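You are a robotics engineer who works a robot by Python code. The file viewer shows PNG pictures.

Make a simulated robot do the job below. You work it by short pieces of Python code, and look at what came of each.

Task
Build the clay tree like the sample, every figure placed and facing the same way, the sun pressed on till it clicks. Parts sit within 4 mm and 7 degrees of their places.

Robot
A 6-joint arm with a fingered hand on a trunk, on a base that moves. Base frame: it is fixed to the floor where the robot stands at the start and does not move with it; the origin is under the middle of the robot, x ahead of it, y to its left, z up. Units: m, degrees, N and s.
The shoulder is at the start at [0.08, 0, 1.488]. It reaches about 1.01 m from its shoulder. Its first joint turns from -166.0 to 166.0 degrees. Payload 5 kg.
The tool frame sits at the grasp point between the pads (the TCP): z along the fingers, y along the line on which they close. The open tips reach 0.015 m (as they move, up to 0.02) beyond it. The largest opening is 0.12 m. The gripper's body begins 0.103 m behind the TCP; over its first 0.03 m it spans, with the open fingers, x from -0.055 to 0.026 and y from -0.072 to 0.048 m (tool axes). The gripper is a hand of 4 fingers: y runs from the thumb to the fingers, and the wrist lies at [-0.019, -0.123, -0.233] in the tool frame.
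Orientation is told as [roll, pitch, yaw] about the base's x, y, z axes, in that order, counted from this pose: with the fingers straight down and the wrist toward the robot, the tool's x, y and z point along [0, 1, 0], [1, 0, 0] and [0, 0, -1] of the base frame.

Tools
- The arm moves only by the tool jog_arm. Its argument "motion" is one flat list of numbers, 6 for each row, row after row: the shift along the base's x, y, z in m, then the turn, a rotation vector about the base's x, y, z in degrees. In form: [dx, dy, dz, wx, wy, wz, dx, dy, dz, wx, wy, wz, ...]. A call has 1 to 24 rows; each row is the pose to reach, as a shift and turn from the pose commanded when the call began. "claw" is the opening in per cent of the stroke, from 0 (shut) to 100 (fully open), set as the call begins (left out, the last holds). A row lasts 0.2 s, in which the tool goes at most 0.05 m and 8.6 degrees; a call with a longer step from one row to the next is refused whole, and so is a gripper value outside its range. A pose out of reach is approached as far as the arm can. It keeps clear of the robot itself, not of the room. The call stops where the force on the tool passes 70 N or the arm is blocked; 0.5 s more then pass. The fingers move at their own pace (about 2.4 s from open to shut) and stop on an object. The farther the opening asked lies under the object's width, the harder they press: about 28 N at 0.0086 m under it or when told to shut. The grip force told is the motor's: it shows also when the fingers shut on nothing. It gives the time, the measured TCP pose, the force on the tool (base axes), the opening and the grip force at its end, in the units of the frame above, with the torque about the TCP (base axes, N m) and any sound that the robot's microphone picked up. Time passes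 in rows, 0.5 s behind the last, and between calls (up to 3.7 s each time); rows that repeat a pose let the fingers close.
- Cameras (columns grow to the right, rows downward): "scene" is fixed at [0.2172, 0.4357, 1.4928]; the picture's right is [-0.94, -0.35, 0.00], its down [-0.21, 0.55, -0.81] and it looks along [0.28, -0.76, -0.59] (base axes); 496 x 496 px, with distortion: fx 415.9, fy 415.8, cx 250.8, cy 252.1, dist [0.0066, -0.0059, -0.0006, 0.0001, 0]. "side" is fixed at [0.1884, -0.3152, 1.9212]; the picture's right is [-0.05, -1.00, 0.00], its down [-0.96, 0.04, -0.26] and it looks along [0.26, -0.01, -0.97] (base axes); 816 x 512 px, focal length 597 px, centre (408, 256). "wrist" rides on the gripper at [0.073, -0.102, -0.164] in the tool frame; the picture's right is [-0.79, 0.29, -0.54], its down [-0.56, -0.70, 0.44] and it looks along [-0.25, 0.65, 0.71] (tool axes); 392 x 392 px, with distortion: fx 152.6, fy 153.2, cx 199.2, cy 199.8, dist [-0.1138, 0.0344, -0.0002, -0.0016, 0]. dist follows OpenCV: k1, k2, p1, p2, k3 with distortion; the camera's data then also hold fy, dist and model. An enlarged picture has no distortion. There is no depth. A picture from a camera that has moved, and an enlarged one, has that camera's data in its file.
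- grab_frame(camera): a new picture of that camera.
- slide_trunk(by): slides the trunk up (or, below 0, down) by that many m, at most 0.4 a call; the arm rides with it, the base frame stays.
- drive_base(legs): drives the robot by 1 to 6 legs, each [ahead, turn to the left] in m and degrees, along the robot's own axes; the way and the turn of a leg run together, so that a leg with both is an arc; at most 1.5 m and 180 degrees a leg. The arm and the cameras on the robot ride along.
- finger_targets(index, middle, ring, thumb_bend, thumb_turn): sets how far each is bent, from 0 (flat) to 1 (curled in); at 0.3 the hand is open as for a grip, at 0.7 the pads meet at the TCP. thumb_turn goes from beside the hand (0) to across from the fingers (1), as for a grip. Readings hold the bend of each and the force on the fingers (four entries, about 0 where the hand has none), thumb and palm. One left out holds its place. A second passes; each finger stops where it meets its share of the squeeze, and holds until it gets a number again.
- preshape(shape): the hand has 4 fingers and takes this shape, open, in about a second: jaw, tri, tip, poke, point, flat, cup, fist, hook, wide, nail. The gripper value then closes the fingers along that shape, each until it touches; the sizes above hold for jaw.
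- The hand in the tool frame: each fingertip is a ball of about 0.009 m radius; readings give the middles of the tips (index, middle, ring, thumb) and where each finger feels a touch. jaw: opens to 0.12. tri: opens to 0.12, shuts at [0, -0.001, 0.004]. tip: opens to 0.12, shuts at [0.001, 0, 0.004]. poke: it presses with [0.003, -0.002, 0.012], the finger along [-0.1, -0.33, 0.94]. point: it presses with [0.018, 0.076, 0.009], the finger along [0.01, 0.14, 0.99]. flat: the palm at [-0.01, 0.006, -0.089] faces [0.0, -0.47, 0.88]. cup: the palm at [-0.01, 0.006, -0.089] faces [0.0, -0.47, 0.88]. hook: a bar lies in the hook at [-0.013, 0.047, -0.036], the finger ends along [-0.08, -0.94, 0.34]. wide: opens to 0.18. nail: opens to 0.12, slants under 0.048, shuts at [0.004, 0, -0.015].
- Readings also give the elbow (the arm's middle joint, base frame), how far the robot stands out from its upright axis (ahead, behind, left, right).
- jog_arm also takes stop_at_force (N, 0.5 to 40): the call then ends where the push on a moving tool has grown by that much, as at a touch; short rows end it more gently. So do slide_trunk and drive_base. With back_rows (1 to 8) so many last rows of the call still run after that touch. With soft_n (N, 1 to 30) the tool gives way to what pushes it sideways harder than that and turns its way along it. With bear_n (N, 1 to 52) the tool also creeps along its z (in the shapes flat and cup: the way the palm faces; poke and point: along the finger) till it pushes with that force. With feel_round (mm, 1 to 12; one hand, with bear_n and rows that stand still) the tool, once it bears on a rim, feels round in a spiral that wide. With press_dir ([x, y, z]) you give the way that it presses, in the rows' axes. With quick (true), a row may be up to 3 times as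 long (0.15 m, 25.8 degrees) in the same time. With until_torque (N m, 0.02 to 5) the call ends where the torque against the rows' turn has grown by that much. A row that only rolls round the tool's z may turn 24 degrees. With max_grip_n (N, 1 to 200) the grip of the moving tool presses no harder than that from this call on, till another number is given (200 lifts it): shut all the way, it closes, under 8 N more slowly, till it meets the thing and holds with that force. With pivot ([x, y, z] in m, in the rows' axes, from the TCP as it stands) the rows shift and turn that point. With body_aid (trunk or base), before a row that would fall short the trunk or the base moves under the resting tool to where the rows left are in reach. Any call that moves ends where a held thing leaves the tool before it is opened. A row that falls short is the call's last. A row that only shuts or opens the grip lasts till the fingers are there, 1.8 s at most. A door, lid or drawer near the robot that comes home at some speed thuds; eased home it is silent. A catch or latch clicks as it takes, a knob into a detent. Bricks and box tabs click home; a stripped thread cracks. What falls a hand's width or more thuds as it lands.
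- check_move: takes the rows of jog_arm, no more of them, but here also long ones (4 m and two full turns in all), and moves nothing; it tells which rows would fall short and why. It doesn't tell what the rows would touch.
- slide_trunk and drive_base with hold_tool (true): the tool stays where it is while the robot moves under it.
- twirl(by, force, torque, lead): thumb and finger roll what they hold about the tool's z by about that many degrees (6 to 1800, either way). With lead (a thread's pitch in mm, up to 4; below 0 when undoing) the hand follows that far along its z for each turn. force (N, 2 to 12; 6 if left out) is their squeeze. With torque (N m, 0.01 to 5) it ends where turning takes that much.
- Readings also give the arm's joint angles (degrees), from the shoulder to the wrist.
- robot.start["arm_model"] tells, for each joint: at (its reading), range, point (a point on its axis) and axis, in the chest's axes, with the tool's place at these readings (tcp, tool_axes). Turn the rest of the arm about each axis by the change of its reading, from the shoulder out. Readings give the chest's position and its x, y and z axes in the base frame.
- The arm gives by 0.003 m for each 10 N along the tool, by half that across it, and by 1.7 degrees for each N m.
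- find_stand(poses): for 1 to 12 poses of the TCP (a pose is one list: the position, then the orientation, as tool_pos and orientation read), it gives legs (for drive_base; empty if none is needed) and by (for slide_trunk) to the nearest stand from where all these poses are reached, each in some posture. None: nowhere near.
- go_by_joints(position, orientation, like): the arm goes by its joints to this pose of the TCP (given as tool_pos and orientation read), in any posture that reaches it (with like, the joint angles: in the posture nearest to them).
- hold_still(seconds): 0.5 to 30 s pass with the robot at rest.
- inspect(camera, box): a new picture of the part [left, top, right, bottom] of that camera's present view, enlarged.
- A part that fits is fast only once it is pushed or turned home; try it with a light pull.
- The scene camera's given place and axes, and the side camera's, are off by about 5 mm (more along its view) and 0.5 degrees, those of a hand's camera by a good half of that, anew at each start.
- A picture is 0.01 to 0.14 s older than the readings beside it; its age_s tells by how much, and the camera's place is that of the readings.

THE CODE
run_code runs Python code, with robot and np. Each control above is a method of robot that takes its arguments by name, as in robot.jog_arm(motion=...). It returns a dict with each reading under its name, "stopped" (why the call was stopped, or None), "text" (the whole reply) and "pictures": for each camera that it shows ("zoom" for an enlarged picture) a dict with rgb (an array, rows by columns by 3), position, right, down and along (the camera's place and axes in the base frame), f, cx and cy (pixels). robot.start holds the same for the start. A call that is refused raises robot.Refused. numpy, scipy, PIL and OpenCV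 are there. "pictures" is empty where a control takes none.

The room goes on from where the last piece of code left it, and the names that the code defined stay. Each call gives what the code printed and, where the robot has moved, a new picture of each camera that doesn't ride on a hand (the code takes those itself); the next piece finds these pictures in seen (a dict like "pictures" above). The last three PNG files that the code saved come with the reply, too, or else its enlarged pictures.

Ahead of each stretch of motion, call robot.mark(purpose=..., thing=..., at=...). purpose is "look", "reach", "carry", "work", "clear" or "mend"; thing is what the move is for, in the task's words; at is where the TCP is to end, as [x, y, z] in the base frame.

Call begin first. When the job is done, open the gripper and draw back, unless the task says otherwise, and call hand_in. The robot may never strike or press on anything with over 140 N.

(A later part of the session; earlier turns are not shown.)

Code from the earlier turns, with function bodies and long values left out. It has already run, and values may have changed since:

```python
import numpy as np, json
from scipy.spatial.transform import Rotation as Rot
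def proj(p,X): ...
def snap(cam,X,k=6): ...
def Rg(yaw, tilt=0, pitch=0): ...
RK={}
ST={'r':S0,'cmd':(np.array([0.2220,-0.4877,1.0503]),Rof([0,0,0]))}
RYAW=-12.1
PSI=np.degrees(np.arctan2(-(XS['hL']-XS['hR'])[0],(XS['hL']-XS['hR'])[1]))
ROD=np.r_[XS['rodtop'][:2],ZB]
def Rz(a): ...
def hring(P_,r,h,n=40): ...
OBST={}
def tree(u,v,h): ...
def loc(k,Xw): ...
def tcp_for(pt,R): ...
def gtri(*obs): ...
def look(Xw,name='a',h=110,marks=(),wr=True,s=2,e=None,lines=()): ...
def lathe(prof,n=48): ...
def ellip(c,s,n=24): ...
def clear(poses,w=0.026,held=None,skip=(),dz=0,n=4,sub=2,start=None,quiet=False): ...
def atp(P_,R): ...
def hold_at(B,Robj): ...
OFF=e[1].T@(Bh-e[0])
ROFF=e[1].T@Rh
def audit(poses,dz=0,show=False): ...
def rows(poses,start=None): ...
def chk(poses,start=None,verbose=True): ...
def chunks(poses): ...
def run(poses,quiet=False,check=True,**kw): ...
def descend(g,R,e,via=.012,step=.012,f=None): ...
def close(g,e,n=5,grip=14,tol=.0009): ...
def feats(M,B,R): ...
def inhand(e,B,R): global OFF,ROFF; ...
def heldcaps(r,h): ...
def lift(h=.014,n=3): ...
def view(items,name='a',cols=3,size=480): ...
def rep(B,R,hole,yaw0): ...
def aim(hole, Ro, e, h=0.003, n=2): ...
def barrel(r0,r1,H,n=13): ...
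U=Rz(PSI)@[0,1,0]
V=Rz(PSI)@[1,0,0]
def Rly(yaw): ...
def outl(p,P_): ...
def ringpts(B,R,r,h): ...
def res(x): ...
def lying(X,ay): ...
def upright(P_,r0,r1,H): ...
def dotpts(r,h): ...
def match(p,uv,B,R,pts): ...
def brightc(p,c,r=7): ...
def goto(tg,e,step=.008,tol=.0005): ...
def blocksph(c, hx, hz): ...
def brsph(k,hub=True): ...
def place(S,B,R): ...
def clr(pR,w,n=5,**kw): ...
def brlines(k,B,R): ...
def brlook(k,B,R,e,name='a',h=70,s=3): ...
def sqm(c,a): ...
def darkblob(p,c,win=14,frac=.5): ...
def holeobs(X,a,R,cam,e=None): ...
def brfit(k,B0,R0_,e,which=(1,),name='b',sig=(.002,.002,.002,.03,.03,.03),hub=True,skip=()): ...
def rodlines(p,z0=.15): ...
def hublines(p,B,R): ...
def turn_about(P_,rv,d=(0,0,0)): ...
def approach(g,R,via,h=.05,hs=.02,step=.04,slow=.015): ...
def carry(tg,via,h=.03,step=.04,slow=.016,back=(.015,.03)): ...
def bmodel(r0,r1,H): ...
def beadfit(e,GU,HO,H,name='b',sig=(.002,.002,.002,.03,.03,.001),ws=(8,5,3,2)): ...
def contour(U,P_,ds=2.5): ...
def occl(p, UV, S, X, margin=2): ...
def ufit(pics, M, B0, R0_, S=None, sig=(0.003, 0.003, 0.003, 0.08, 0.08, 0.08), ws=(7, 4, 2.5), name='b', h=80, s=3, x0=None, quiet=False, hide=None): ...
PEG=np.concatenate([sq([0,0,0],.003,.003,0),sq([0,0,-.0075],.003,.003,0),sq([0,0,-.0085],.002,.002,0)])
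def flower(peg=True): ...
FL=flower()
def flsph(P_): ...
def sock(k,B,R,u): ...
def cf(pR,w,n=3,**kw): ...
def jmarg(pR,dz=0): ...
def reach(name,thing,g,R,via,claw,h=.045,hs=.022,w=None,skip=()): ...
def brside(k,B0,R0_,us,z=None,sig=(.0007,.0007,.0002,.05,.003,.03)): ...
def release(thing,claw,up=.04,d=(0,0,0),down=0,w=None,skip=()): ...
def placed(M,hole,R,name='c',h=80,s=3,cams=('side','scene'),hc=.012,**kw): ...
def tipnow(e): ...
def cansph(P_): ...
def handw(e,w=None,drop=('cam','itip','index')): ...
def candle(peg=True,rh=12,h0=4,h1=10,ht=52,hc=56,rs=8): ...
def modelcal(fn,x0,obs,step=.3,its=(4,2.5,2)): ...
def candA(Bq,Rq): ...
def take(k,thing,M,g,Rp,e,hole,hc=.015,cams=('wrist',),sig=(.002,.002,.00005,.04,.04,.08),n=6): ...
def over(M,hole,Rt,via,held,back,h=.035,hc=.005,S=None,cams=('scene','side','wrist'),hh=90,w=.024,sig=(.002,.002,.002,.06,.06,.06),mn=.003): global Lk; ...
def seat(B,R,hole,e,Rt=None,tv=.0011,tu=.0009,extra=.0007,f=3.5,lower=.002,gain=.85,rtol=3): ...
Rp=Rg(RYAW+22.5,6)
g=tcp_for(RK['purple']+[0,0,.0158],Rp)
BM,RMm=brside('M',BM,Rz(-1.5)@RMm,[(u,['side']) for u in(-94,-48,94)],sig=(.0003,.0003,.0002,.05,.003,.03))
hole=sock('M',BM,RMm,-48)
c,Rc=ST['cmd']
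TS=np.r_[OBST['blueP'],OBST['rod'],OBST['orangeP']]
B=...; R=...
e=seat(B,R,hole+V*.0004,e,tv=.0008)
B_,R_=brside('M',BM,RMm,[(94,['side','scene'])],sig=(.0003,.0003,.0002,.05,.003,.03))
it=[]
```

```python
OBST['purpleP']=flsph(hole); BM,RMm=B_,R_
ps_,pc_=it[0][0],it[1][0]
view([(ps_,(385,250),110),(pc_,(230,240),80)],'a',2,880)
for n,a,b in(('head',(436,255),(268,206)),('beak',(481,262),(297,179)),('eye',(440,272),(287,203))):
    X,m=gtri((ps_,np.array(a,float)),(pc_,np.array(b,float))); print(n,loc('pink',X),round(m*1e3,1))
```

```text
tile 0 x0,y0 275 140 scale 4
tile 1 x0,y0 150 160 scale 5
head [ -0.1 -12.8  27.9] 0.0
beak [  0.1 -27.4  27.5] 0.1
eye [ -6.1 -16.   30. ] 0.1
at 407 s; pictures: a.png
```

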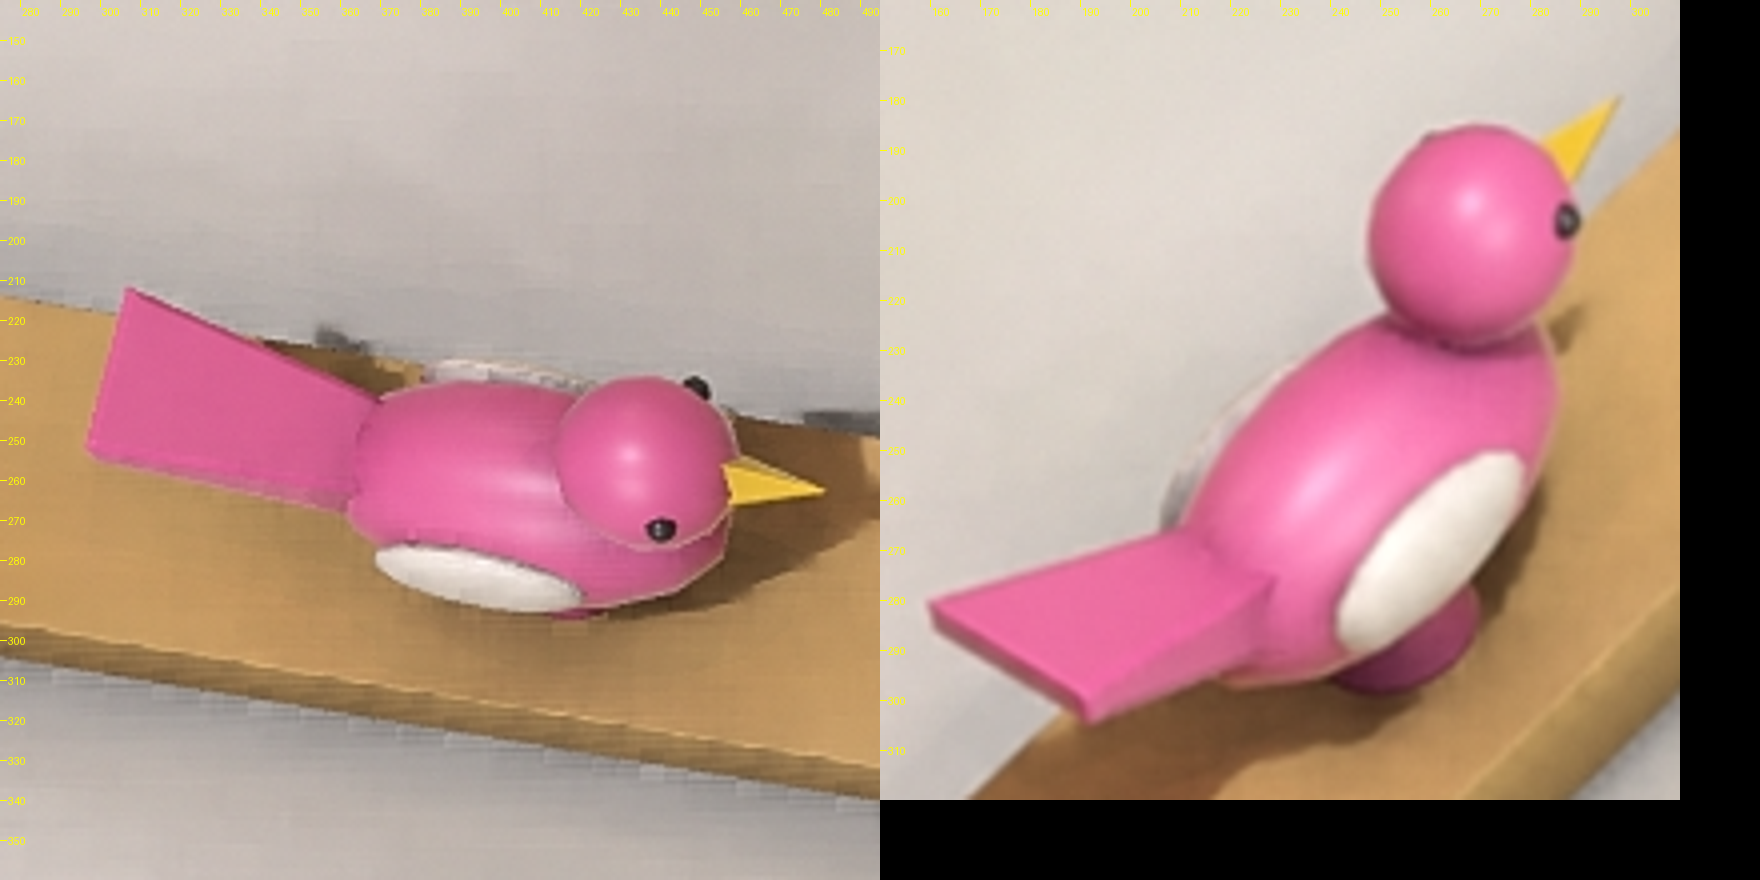

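```python
for n,a,b in(('tail far',(307,212),(160,280.5)),('tail near',(296.5,252),(191.5,300)),('root near',(364,260),(228,276)),('root far',(369,241),(211,266)),('wing',(395,284),(260,270))):
    X,m=gtri((ps_,np.array(a,float)),(pc_,np.array(b,float))); print(n,loc('pink',X),round(m*1e3,1))
def bird(peg=True,bx=8.8,by=16,bz=10,bh=15,bc=0,wx=7.5,hr=6.9,tl=31,th=27,tw=6.6):
    tail=np.array([[s*tw,tl,th+d] for s in(-1,1) for d in(0,-2)]+[[s*3.2,11,z] for s in(-1,1) for z in(20.5,14)])*1e-3
    beak=np.array([[0,-27.5,27.5]]+[[a,-18,27.7+b] for a in(-2,2) for b in(-2,2)])*1e-3
    M=[(ellip([0,bc,bh],[bx,by,bz],20),False),(ellip([0,-12.8,27.9],[hr]*3,18),False),(tail,False),(beak,False)]+[(ellip([s*wx,2,16],[2.5,9,5],12),False) for s in(-1,1)]+[(lathe([(6,0),(5,7)],24),False,[])]
    return M+([(PEG,False,['scene'],1.5)] if peg else [])
ob=[('side',it[0][0],RK['pink'],Rz(RYAW)),('scene',it[1][0],RK['pink'],Rz(RYAW)),('side',it[2][0],RK['blue'],Rz(RYAW)),('scene',it[3][0],RK['blue'],Rz(RYAW))]
xb=modelcal(lambda x:bird(False,*x),[8.8,16,10,15,0,7.5,6.9,31,27,6.6],ob,its=(6,4,2.5,2))
for k,i in(('pink',0),('blue',2)): ufit({'side':it[i][0],'scene':it[i+1][0]},bird(False,*xb),RK[k],Rz(RYAW),sig=(.001,.001,.0002,.005,.005,.03),name='a' if i else 'b',h=110)
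```

```text
tail far [ 6.7 31.  29.2] 0.1
tail near [-7.2 31.1 28.8] 0.5
root near [-3.5 12.3 19.6] 0.8
root far [ 3.5 12.4 19.9] 0.1
wing [-8.1  2.2 15.3] 0.1
params [ 9.19 16.5   9.47 14.09  0.3   5.29  6.91 31.28 28.95  6.71] median res 0.56
shift mm [-0.01 -0.01 -0.12] rot [ 0.  -0.1 -0.4] res [(154, -0.5, 0.6), (136, -0.2, 0.5)]
shift mm [-0.06  0.11 -0.07] rot [ 0.2 -0.1 -0.4] res [(158, -0.4, 0.8), (161, 0.0, 0.5)]
at 407 s; pictures: b.png, a.png
```

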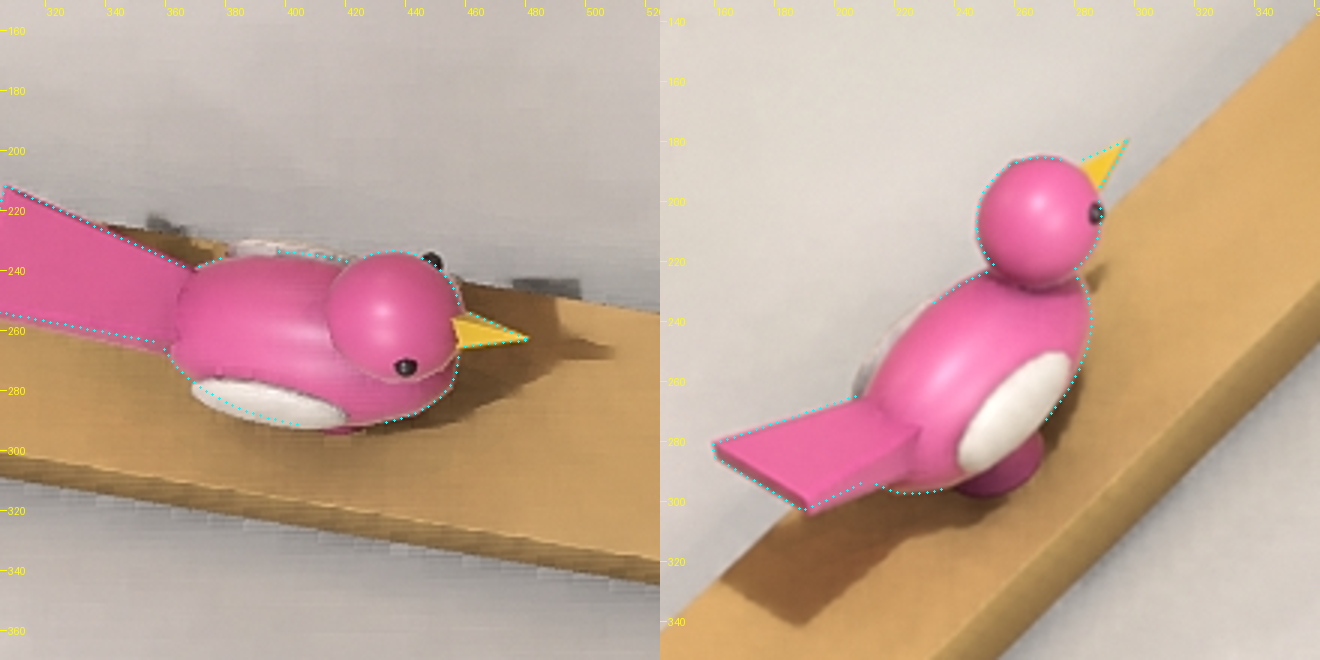

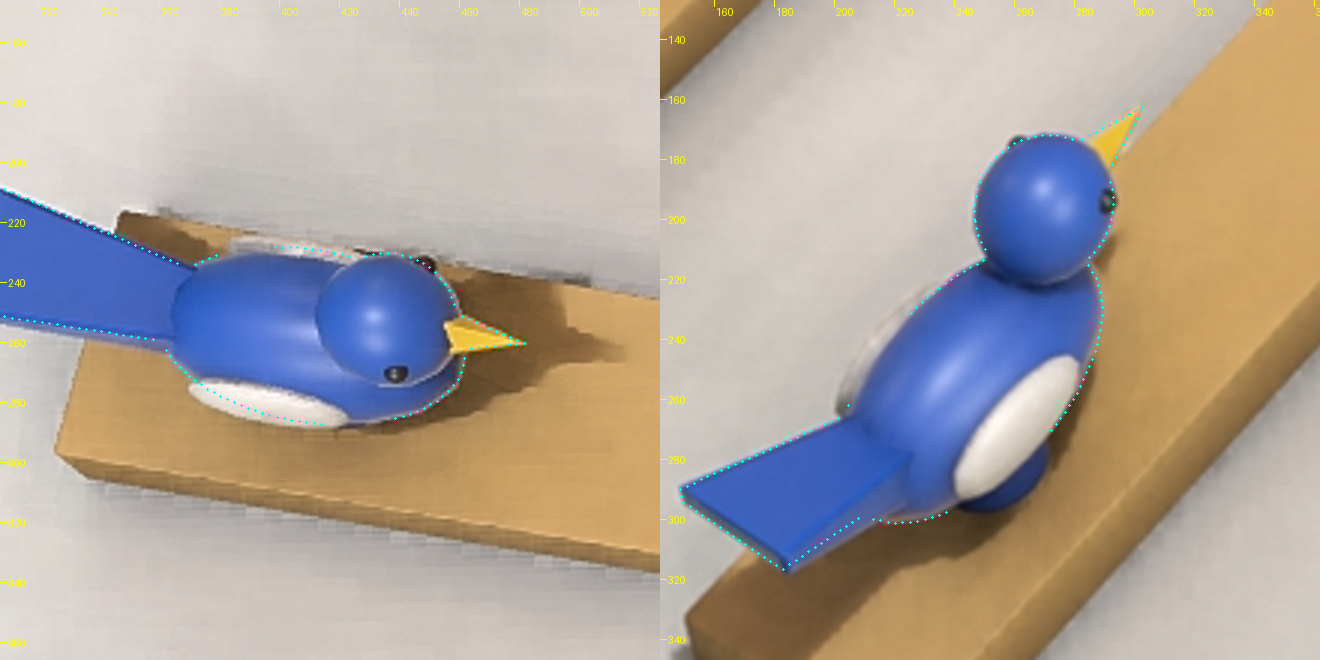

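```python
def bird(peg=True):
    tail=np.array([[s*6.9,31.2,29+d] for s in(-1,1) for d in(0,-2)]+[[s*3.4,11,z] for s in(-1,1) for z in(19.3,12.5)])*1e-3
    beak=np.array([[0,-27.5,27.5]]+[[a,-18,27.7+b] for a in(-2,2) for b in(-2,2)])*1e-3
    M=[(ellip([0,0.1,14],[9,16.3,9.3],20),False),(ellip([0,-12.8,27.9],[6.9]*3,18),False),(tail,False),(beak,False)]+[(ellip([s*7.8,2,15],[2.3,9.5,4.8],12),False,[]) for s in(-1,1)]+[(lathe([(6,0),(5,7)],24),False,[])]
    return M+([(PEG,False,['scene'],1.5)] if peg else [])
BD=bird()
BS=np.array([[0,-7,14,9],[0,0,14,10],[0,7,14,9],[0,-12.8,28,7.2],[0,-22,27.6,2.5],[0,-26,27.6,1.5],[0,17,20,5],[3,24,24,4],[-3,24,24,4],[4.5,29.5,27.5,3],[-4.5,29.5,27.5,3],[0,0,3,6]])*1e-3
for k in('pink','blue'): OBST[k]=place(BS,RK[k],Rz(RYAW))
for tilt in(-5,0,5):
    R=Rg(RYAW,tilt); a=(tcp_for(RK['pink']+[0,0,.0145],R),R); R=Rg(PSI,tilt); b=(tcp_for(sock('M',BM,RMm,-94)+[0,0,.0145],R),R)
    print('pink',tilt,jmarg(a),cf(a,.038,4,skip=('rack1','mat','table')),'|',jmarg(b),cf(b,.036))
for tilt in(-30,-20,-12,-5):
    R=Rg(RYAW+180,tilt); a=(tcp_for(RK['blue']+[0,0,.0145],R),R); R=Rg(PSI,tilt); b=(tcp_for(sock('M',BM,RMm,94)+[0,0,.0145],R),R)
    print('blue',tilt,[jmarg(a,d) for d in(0,-.02,-.05,-.08)],cf(a,.038,4,skip=('rack2','mat','table','pink')),'|',jmarg(b),cf(b,.036))
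release('purple flower',37,up=.045); c,Rc=ST['cmd']
Rp=Rg(RYAW,-2); g=tcp_for(RK['pink']+[0,0,.0145],Rp)
e=reach('pink','pink bird',g,Rp,[(tree(-.035,.06,.245),Rc),(tree(.08,.115,.23),Rg(0,4)),(np.array([.56,-.30,.99]),Rg(-8,0))],33,h=.05,hs=.028)
Lk=look(RK['pink']+[0,0,.015],'a',110,e=e,marks=[RK['pink']+Rz(RYAW)@[0,-.0128,.0279]])
BM,RMm=brside('M',BM,RMm,[(u,['side']) for u in(-94,94)],sig=(.0003,.0003,.0002,.05,.003,.03))
```

```text
pink -5 25 ttip-pink 8 itip-pink 9 curl-pink 12 index-pink 21 | 31 itip-MP 15 ttip-MP 15 itip-purpleP 29
pink 0 23 ttip-pink 8 itip-pink 9 curl-pink 11 index-pink 21 | 29 itip-MP 15 ttip-MP 15 itip-purpleP 29
pink 5 22 ttip-pink 8 itip-pink 9 curl-pink 10 index-pink 21 | 27 itip-MP 15 ttip-MP 15 itip-purpleP 29
blue -30 [2, 6, 11, 7] ttip-blue 8 itip-blue 9 curl-blue 11 index-blue 19 | 13 itip-MP 15 ttip-MP 16 ttip-orangeP 28
blue -20 [9, 13, 11, 6] ttip-blue 8 itip-blue 9 curl-blue 14 index-blue 19 | 17 itip-MP 15 ttip-MP 16 ttip-orangeP 28
blue -12 [-99, 15, 11, 5] ttip-blue 8 itip-blue 9 curl-blue 16 index-blue 20 | 21 itip-MP 15 ttip-MP 16 ttip-orangeP 28
blue -5 [-99, -99, 13, 6] ttip-blue 8 itip-blue 9 curl-blue 18 index-blue 20 | 24 itip-MP 15 ttip-MP 16 ttip-orangeP 27
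clearance [('ttip-purpleP', 4, 0), ('itip-purpleP', 6, 0), ('ttip-MP', 18, 0), ('itip-MP', 18, 0)]
clearance [('itip-pink', 18, 24), ('ttip-pink', 18, 24), ('index-pink', 35, 24), ('ttip-purpleP', 35, 0)]
rows 26 margin 13.0 at 0 qmin [ -38.   -2.   65.  -28. -102.  -69.] qmax [ 64.  41. 115.  38. -60.  47.] maxstep 7.0
t 416.0 stop None p [ 0.5995 -0.0218  0.8644] o [-1.9, 0.0, -11.7] p-cmd mm [-1.8  2.5 -1.7] F [0.1, -0.7, -0.7] w 0.0388 g 0.0 q [-38.6, 7.2, 0.0, 83.8, -26.4, -64.2, 44.4] chest [0.0167, -0.1903, 1.5308]
    ["joints allow a turn about the tool's z of: [90.0, -140.0]"]
screw shift mm [-0.34  0.41 -0.02]
above pink est-cmd mm [-1.8  2.8 -1.1] deg [0.07 0.02 0.37]
res [0.3 0.1 0.1 0.1]
M hub top [  0.1  -0.2 143.9] rot (about v,u,z) [-0.06 -0.15 -1.65]
at 416 s; pictures: scene, side, a.png
```

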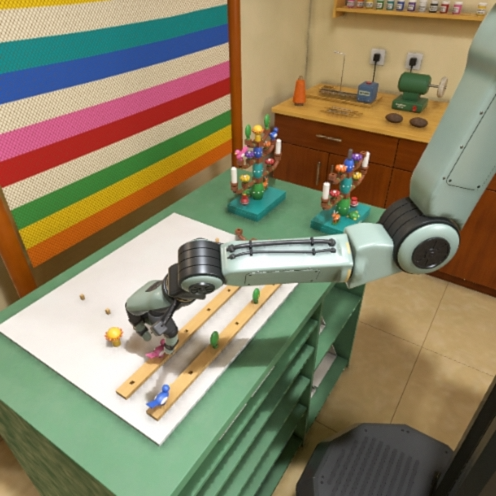

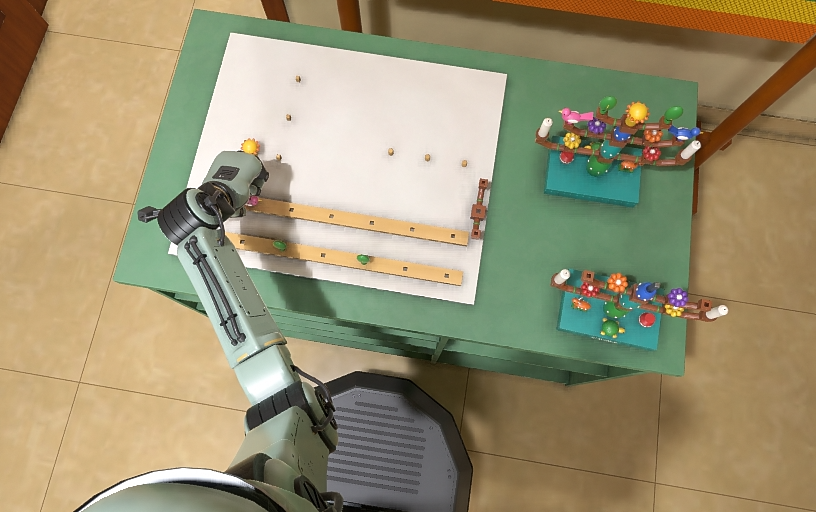

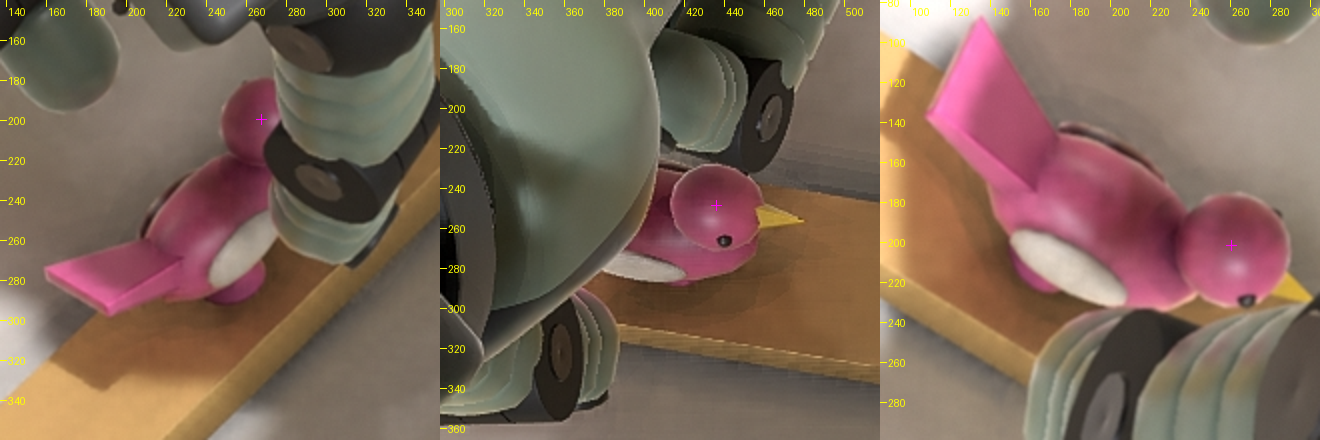

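```python
e=descend(g,Rp,e); e=close(g,e,n=6)
Lk=look(RK['pink']+[0,0,.018],'a',110,e=e,s=2)
B,R=ufit(Lk,bird(False),RK['pink'],Rz(RYAW),S=handw(e),sig=(.002,.002,.0005,.08,.08,.1),h=110,ws=(9,6,4,2.5))
```

```text
screw shift mm [-0.49  0.63 -0.02]
at grasp est-cmd mm [-1.1 -0.2 -0.6] deg [0.14 0.06 0.36]
t 418.6 stop None p [ 0.6019 -0.0251  0.8372] o [-1.9, 0.0, -11.7] p-cmd mm [-0.3 -0.9 -1.4] F [0.0, 0.2, -0.2] w 0.0127 g 14.3 q [-38.0, 7.7, 0.0, 78.6, -27.3, -59.7, 46.3] chest [0.0165, -0.1906, 1.5308]
    ['mean force: [0.04, -0.02, 0.0]', 'touch: [[0.0019, 0.007, 0.0038], -, -, [0.0012, -0.0112, 0.0043]]', "joints allow a turn about the tool's z of: [80.0, -130.0]"]
[0.0027, 0.0122, 0.005] [-0.0001, -0.0177, 0.0037] [12.7, 0.0, 0.1, 0.1, 12.5, 0.0]
shift mm [-0.09  0.48  0.05] rot [-0.1 -5.6 -0. ] res [(65, -0.2, 1.7), (33, 0.2, 0.7), (105, -0.4, 0.8)]
at 419 s; pictures: scene, side, a.png, b.png
```

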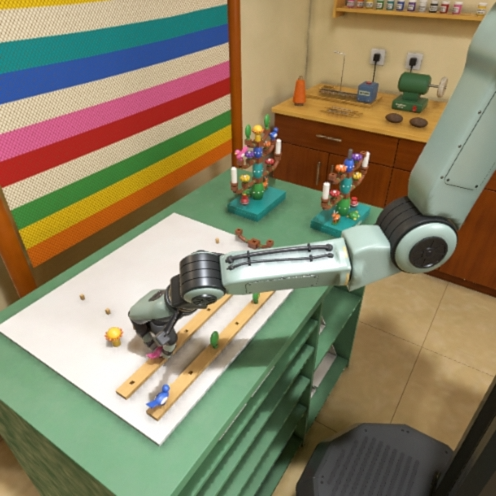

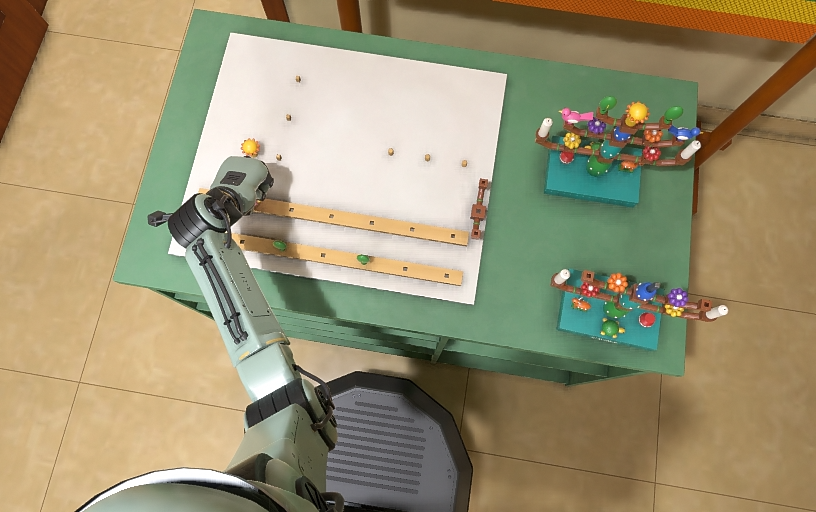

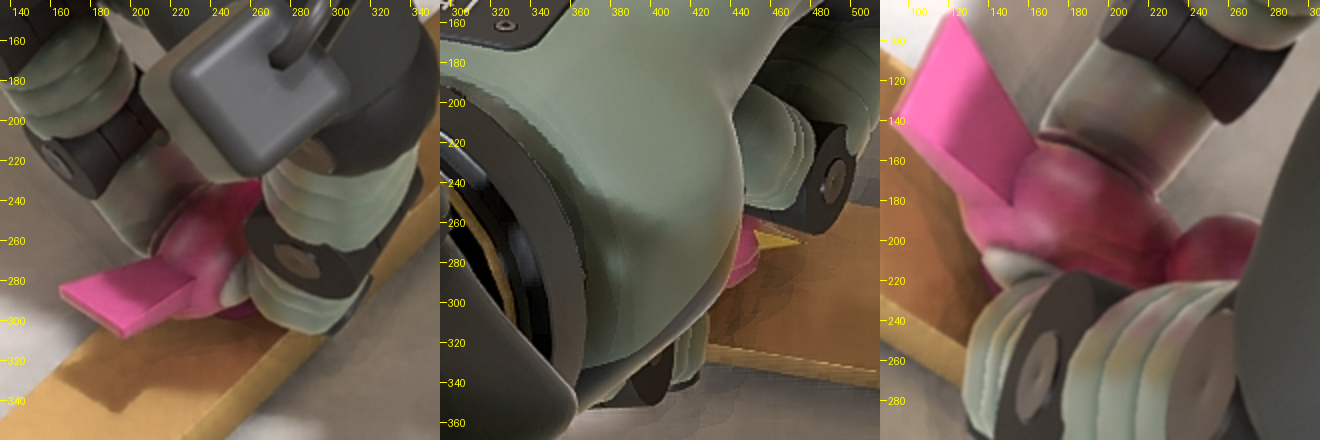

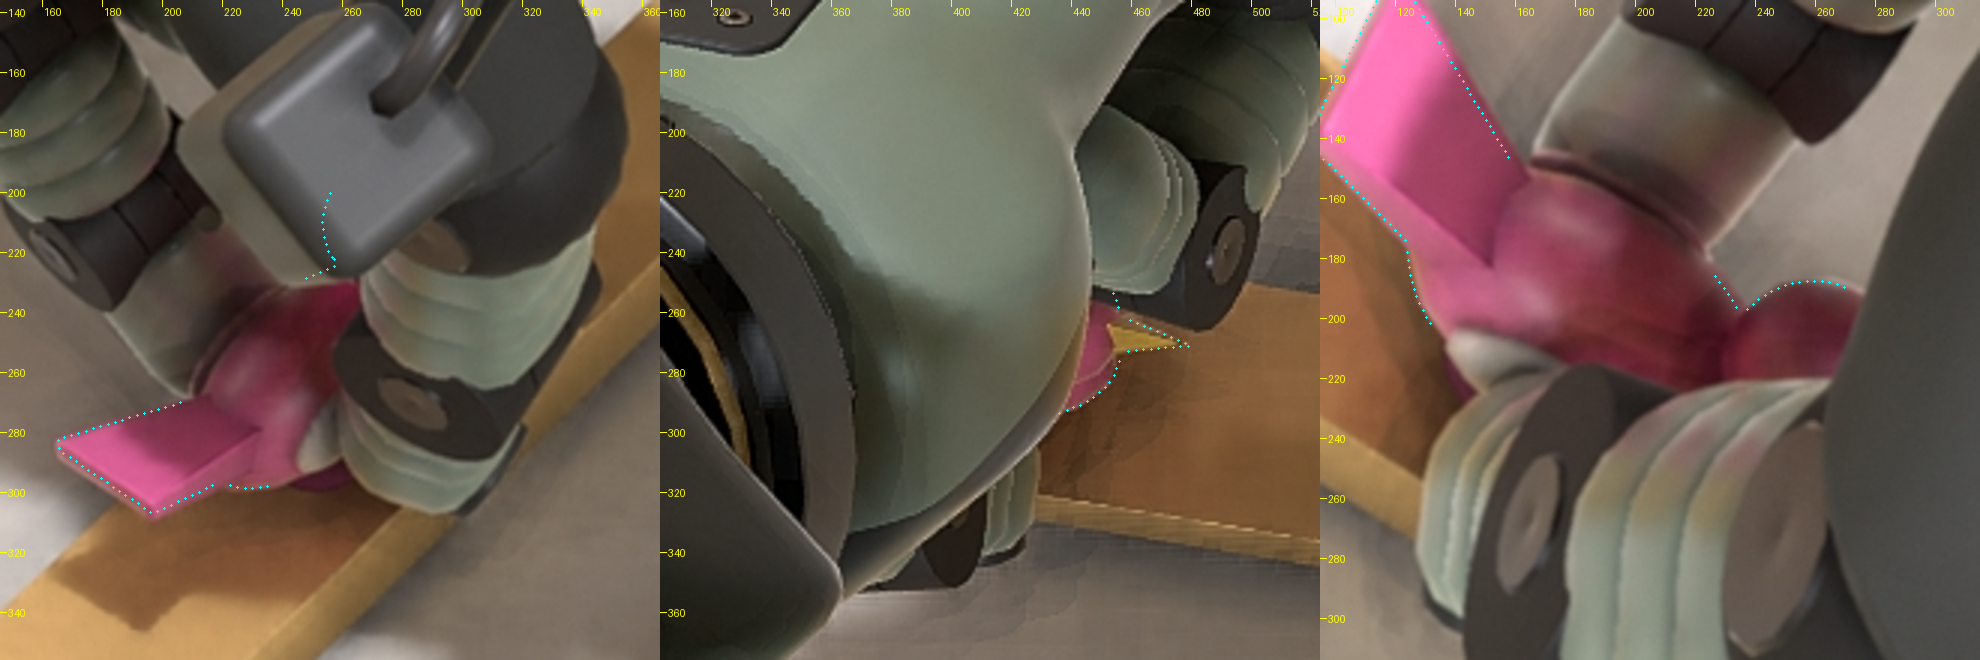

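```python
inhand(e,B,R); del OBST['pink']; hole=sock('M',BM,RMm,-94); OBST['MP']=place(brsph('M'),BM,RMm)
robot.mark(purpose='carry',thing='pink bird',at=list(map(float,hole+[0,0,.02]))); lift(.014,3); assert ST['r']['grasp_force']>12.5
c,Rc=ST['cmd']; Rt=Rz(PSI-.5); Rh=hold_at(hole,Rt)[1]
held=place(np.r_[BS,[[0,0,-.005,.004]]],OFF,ROFF); TS=np.r_[TS,OBST['purpleP']]
e,B,R=over(BD,hole,Rt,[(c+[0,-.01,.06],Rc),(np.array([.55,-.36,1.01]),Rh),(tree(.04,.105,.24),Rh),(tree(-.088,.07,.245),Rh)],held,V[:2]*.02-U[:2]*.002,S=TS,hh=110,hc=.01,w=.016)
```

```text
grip 14.1 0.0114 [12.8, 0.0, 0.0, 0.1, 12.8, 0.0]
clearance [('held-MP', 6, 26), ('itip-MP', 21, 26), ('ttip-MP', 24, 26), ('held-rack1', 24, 0), ('held-purpleP', 25, 26)]
rows 28 margin 15.8 at 6 qmin [-37.  -0.  74. -25. -93. -58.] qmax [ 65.  37. 115.  26. -68.  42.] maxstep 6.0
t 426.2 stop None p [ 0.3382 -0.7973  1.0318] o [-2.5, 5.7, -15.3] p-cmd mm [ 1.7 -3.3 -0.5] F [0.1, -0.5, -0.7] w 0.0114 g 13.5 q [64.5, 33.2, 0.0, 74.3, 25.8, -89.0, -57.7] chest [0.0163, -0.19, 1.5308]
    ['touch: [[0.002, 0.0069, 0.0047], -, -, [0.0022, -0.011, 0.0038]]', "joints allow a turn about the tool's z of: [170.0, -50.0]"]
screw shift mm [ 0.13 -0.06  0.07]
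over socket est-cmd mm [ 2.4 -2.6 -0.4] deg [0.4  0.02 0.  ]
shift mm [ 0.27 -0.17 -0.16] rot [-0.6  0.9 -2.5] res [(65, -0.1, 0.6), (88, -0.7, 0.9), (107, -0.6, 0.7)]
tip-hole mm [ 2.5 -2.6  6.5] rot err [-0.2  0.9 -2.5]
at 426 s; pictures: scene, side, a.png, b.png
```

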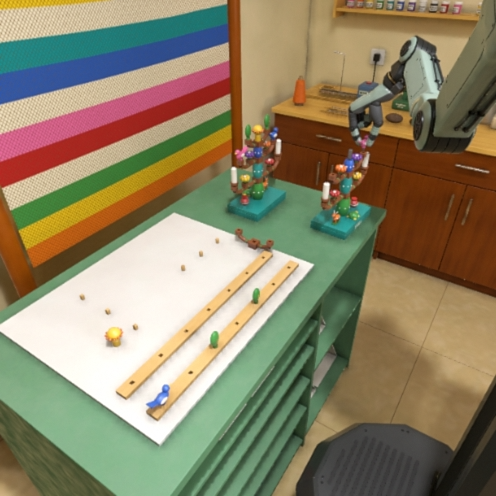

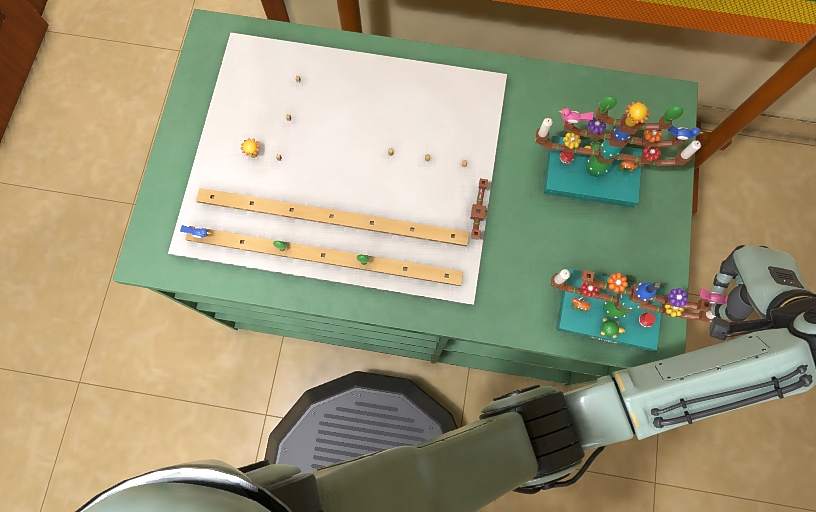

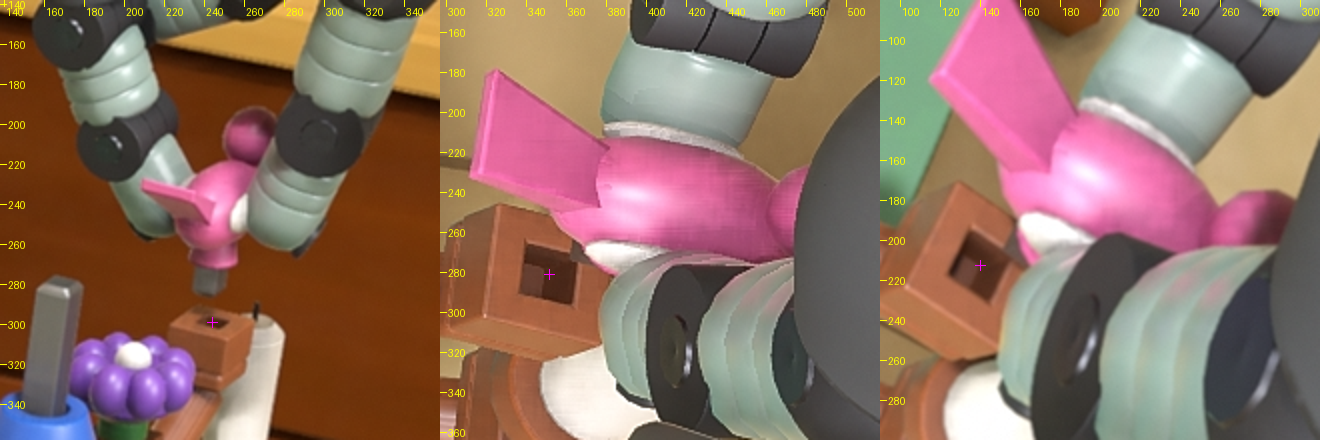

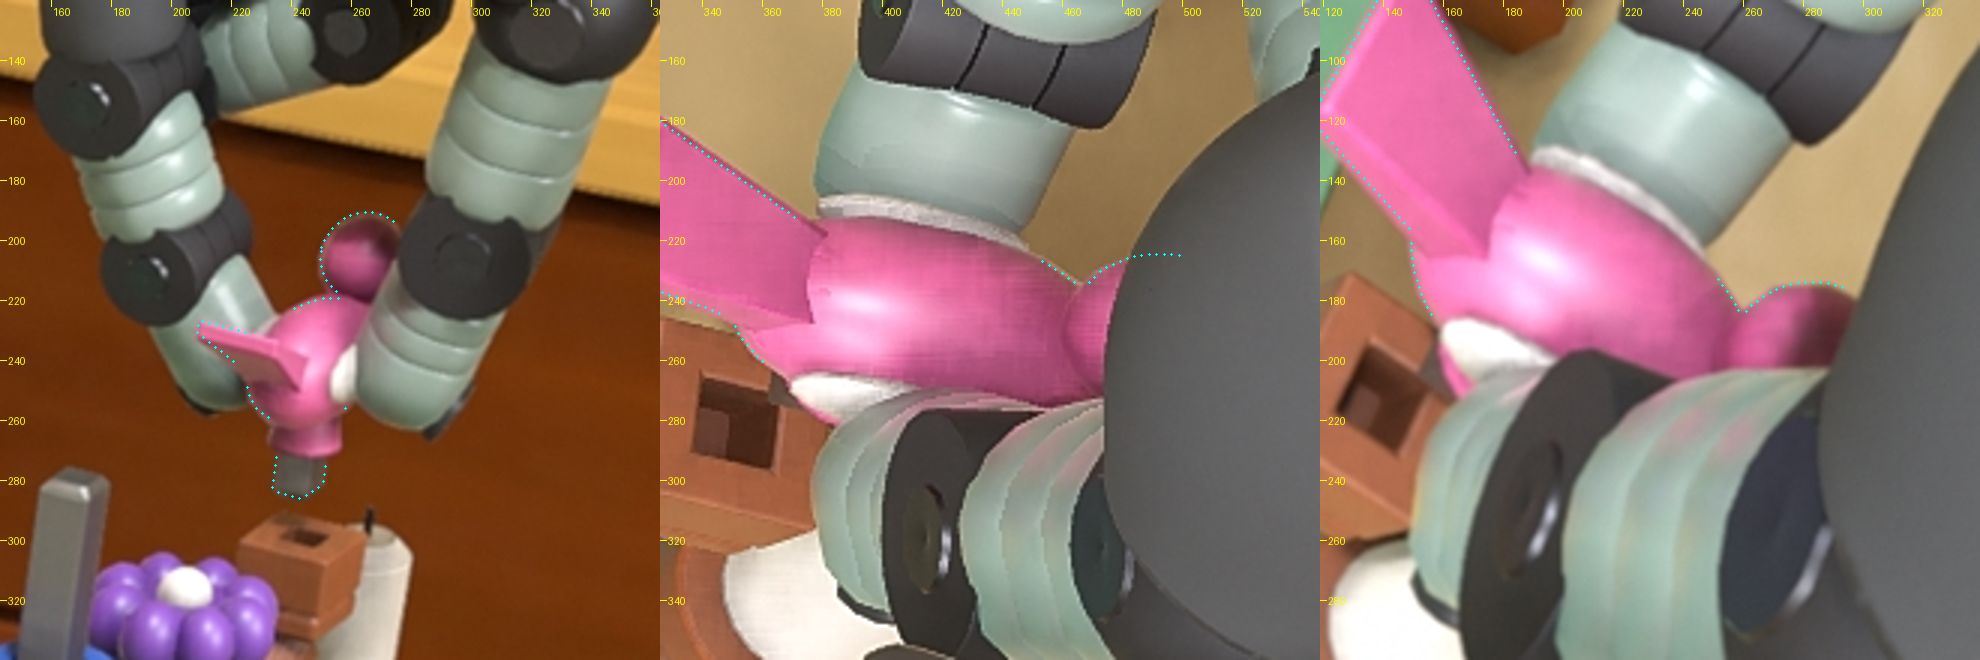

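```python
e=seat(B,R,hole+V*.0003,e,Rt=Rz(PSI),rtol=2,extra=0)
Lk=look(hole+[0,0,.01],'a',110,e=e,s=2,marks=[hole])
B_,R_=brside('M',BM,RMm,[(94,['side','scene'])],sig=(.0003,.0003,.0002,.05,.003,.03))
B,R=ufit(Lk,bird(False),e[0]+e[1]@OFF,e[1]@ROFF,S=np.r_[handw(e),TS],sig=(.001,.001,.001,.03,.03,.03),h=110); print('bird in tree',(Rz(-PSI)@(B-ROD)*1e3).round(1),Rot.from_matrix(Rz(-PSI)@R).as_euler('xyz',degrees=True).round(1))
```

```text
after trim tip-hole [0.8 0.6 5.9]
t 428.4 stop None p [ 0.3362 -0.7942  1.016 ] o [-2.5, 4.6, -12.2] p-cmd mm [-0.9 -1.  -1. ] F [1.0, 0.3, 0.3] w 0.0114 g 13.9 q [65.2, 33.2, 0.0, 74.2, 27.9, -90.0, -60.8] chest [0.0168, -0.1906, 1.5133]
    ['touch: [[0.0021, 0.0077, 0.0052], -, -, [0.0017, -0.0113, 0.0038]]']
base-hole [ 0.7 -0.2 -0.8]
res [ 0.1  0.2 -0.5 -0.1]
M hub top [  0.1  -0.2 143.9] rot (about v,u,z) [ 0.3  -0.05 -1.  ]
shift mm [0.46 0.2  0.39] rot [-0.3 -1.1 -0.2] res [(43, -0.2, 0.5), (93, -0.6, 0.6), (107, -0.9, 1.2)]
bird in tree [ -1.2 -93.9 167.6] [-0.3 -1.5 -0.2]
at 428 s; pictures: scene, side, a.png, b.png
```

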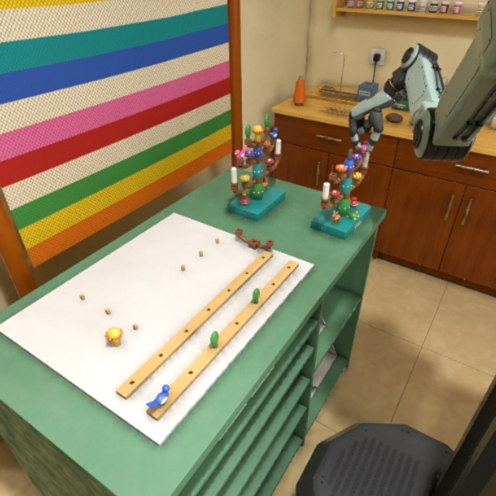

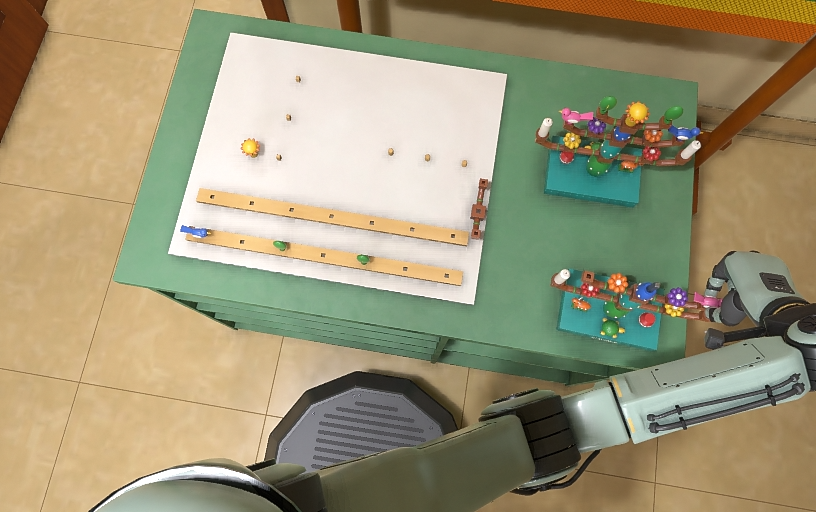

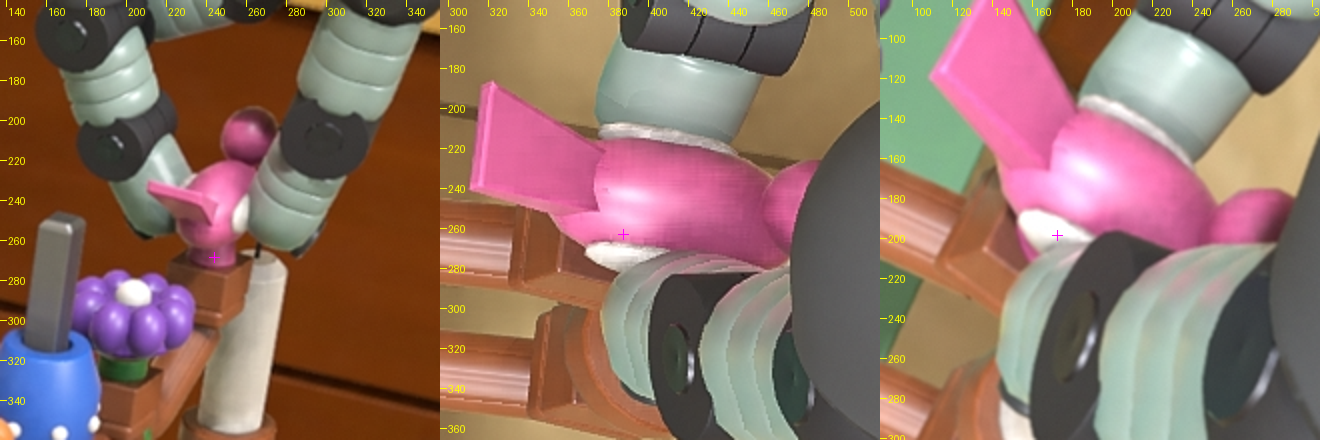

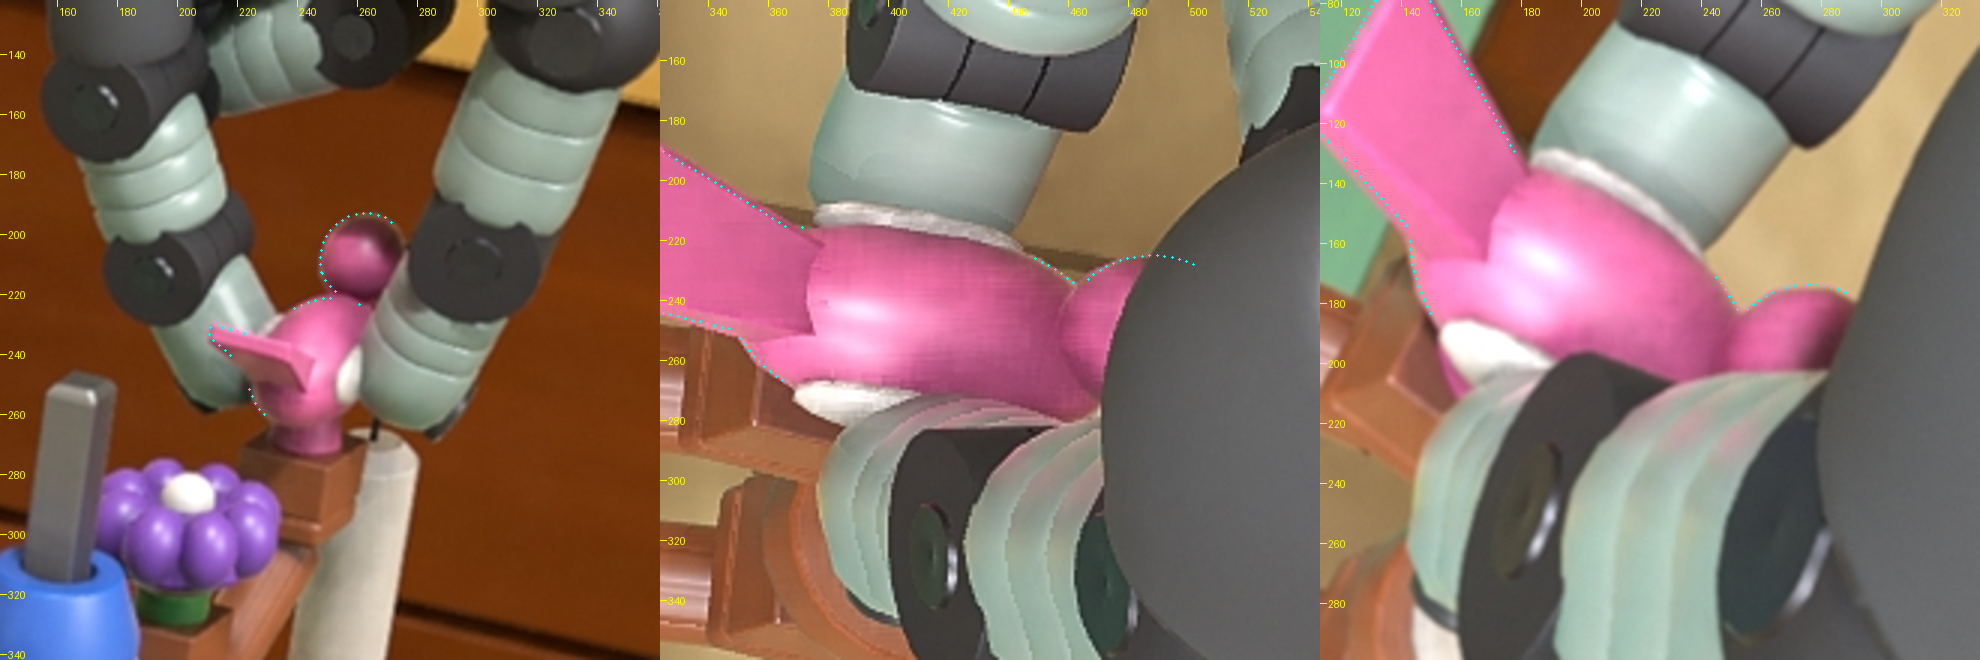

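```python
OBST['pinkP']=place(BS,B,R); BM,RMm=B_,R_
release('pink bird',33,up=.048); c,Rc=ST['cmd']
Rp=Rg(RYAW+180,-18); g=tcp_for(RK['blue']+[0,0,.0145],Rp)
via=[(tree(-.07,.07,.255),Rc),(tree(.07,.11,.245),Rg(-5,0)),(np.array([.56,-.40,1.03]),Rg(35,0)),(np.array([.57,-.22,1.0]),Rg(85,-5)),(np.array([.56,-.05,.96]),Rg(135,-14))]
ps=approach(g,Rp,via,h=.05,hs=.028); clear(ps,.038); audit(ps+[(g,Rp)],show=True); print(chk(ps+[(g,Rp)]))
```

```text
clearance [('ttip-pinkP', 8, 0), ('itip-pinkP', 10, 1), ('curl-pinkP', 12, 0), ('ttip-MP', 16, 0)]
clearance [('itip-blue', 17, 35), ('ttip-blue', 18, 35), ('ttip-pinkP', 29, 0), ('index-blue', 32, 35)]
rows 37 margin 0.5 at 28 qmin [ -31.   16.   34.   26. -115. -158.] qmax [ 63.  38. 102.  42. -95. -46.] maxstep 11.0
[[  63.   36.   78.   27.  -96.  -56.]
 [  60.   38.   77.   26.  -95.  -53.]
 [  57.   37.   80.   26.  -95.  -51.]
 [  55.   34.   84.   28.  -96.  -49.]
 [  52.   31.   89.   29.  -96.  -47.]
 [  50.   28.   92.   30.  -96.  -46.]
 [  47.   26.   95.   31.  -98.  -47.]
 [  44.   23.   97.   32.  -99.  -49.]
 [  41.   22.   99.   33. -100.  -51.]
 [  38.   20.  101.   34. -101.  -53.]
 [  34.   18.  102.   35. -102.  -55.]
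 [  31.   17.  102.   35. -102.  -57.]
 [  27.   16.  102.   36. -103.  -58.]
 [  24.   16.  102.   37. -104.  -62.]
 [  21.   16.  102.   38. -105.  -66.]
 [  19.   16.  101.   39. -106.  -70.]
 [  16.   16.  101.   40. -107.  -74.]
 [  13.   16.  100.   40. -109.  -78.]
 [  10.   16.   99.   40. -110.  -81.]
 [   7.   17.   97.   40. -111.  -85.]
 [   4.   17.   96.   41. -111.  -89.]
 [   1.   17.   94.   41. -112.  -94.]
 [  -1.   17.   93.   42. -113.  -98.]
 [  -4.   18.   91.   42. -113. -103.]
 [  -7.   19.   89.   42. -114. -108.]
 [ -10.   20.   87.   41. -114. -112.]
 [ -13.   21.   84.   41. -114. -117.]
 [ -16.   22.   81.   40. -114. -122.]
 [ -19.   23.   77.   39. -115. -127.]
 [ -22.   25.   73.   38. -114. -132.]
 [ -26.   27.   68.   37. -114. -137.]
 [ -29.   30.   63.   36. -113. -143.]
 [ -31.   32.   55.   34. -110. -149.]
 [ -31.   33.   51.   33. -107. -151.]
 [ -31.   33.   48.   33. -105. -152.]
 [ -31.   34.   45.   33. -103. -154.]
 [ -31.   37.   34.   32.  -96. -158.]]
True
at 431 s; pictures: scene, side, 1425_zoom.png
```

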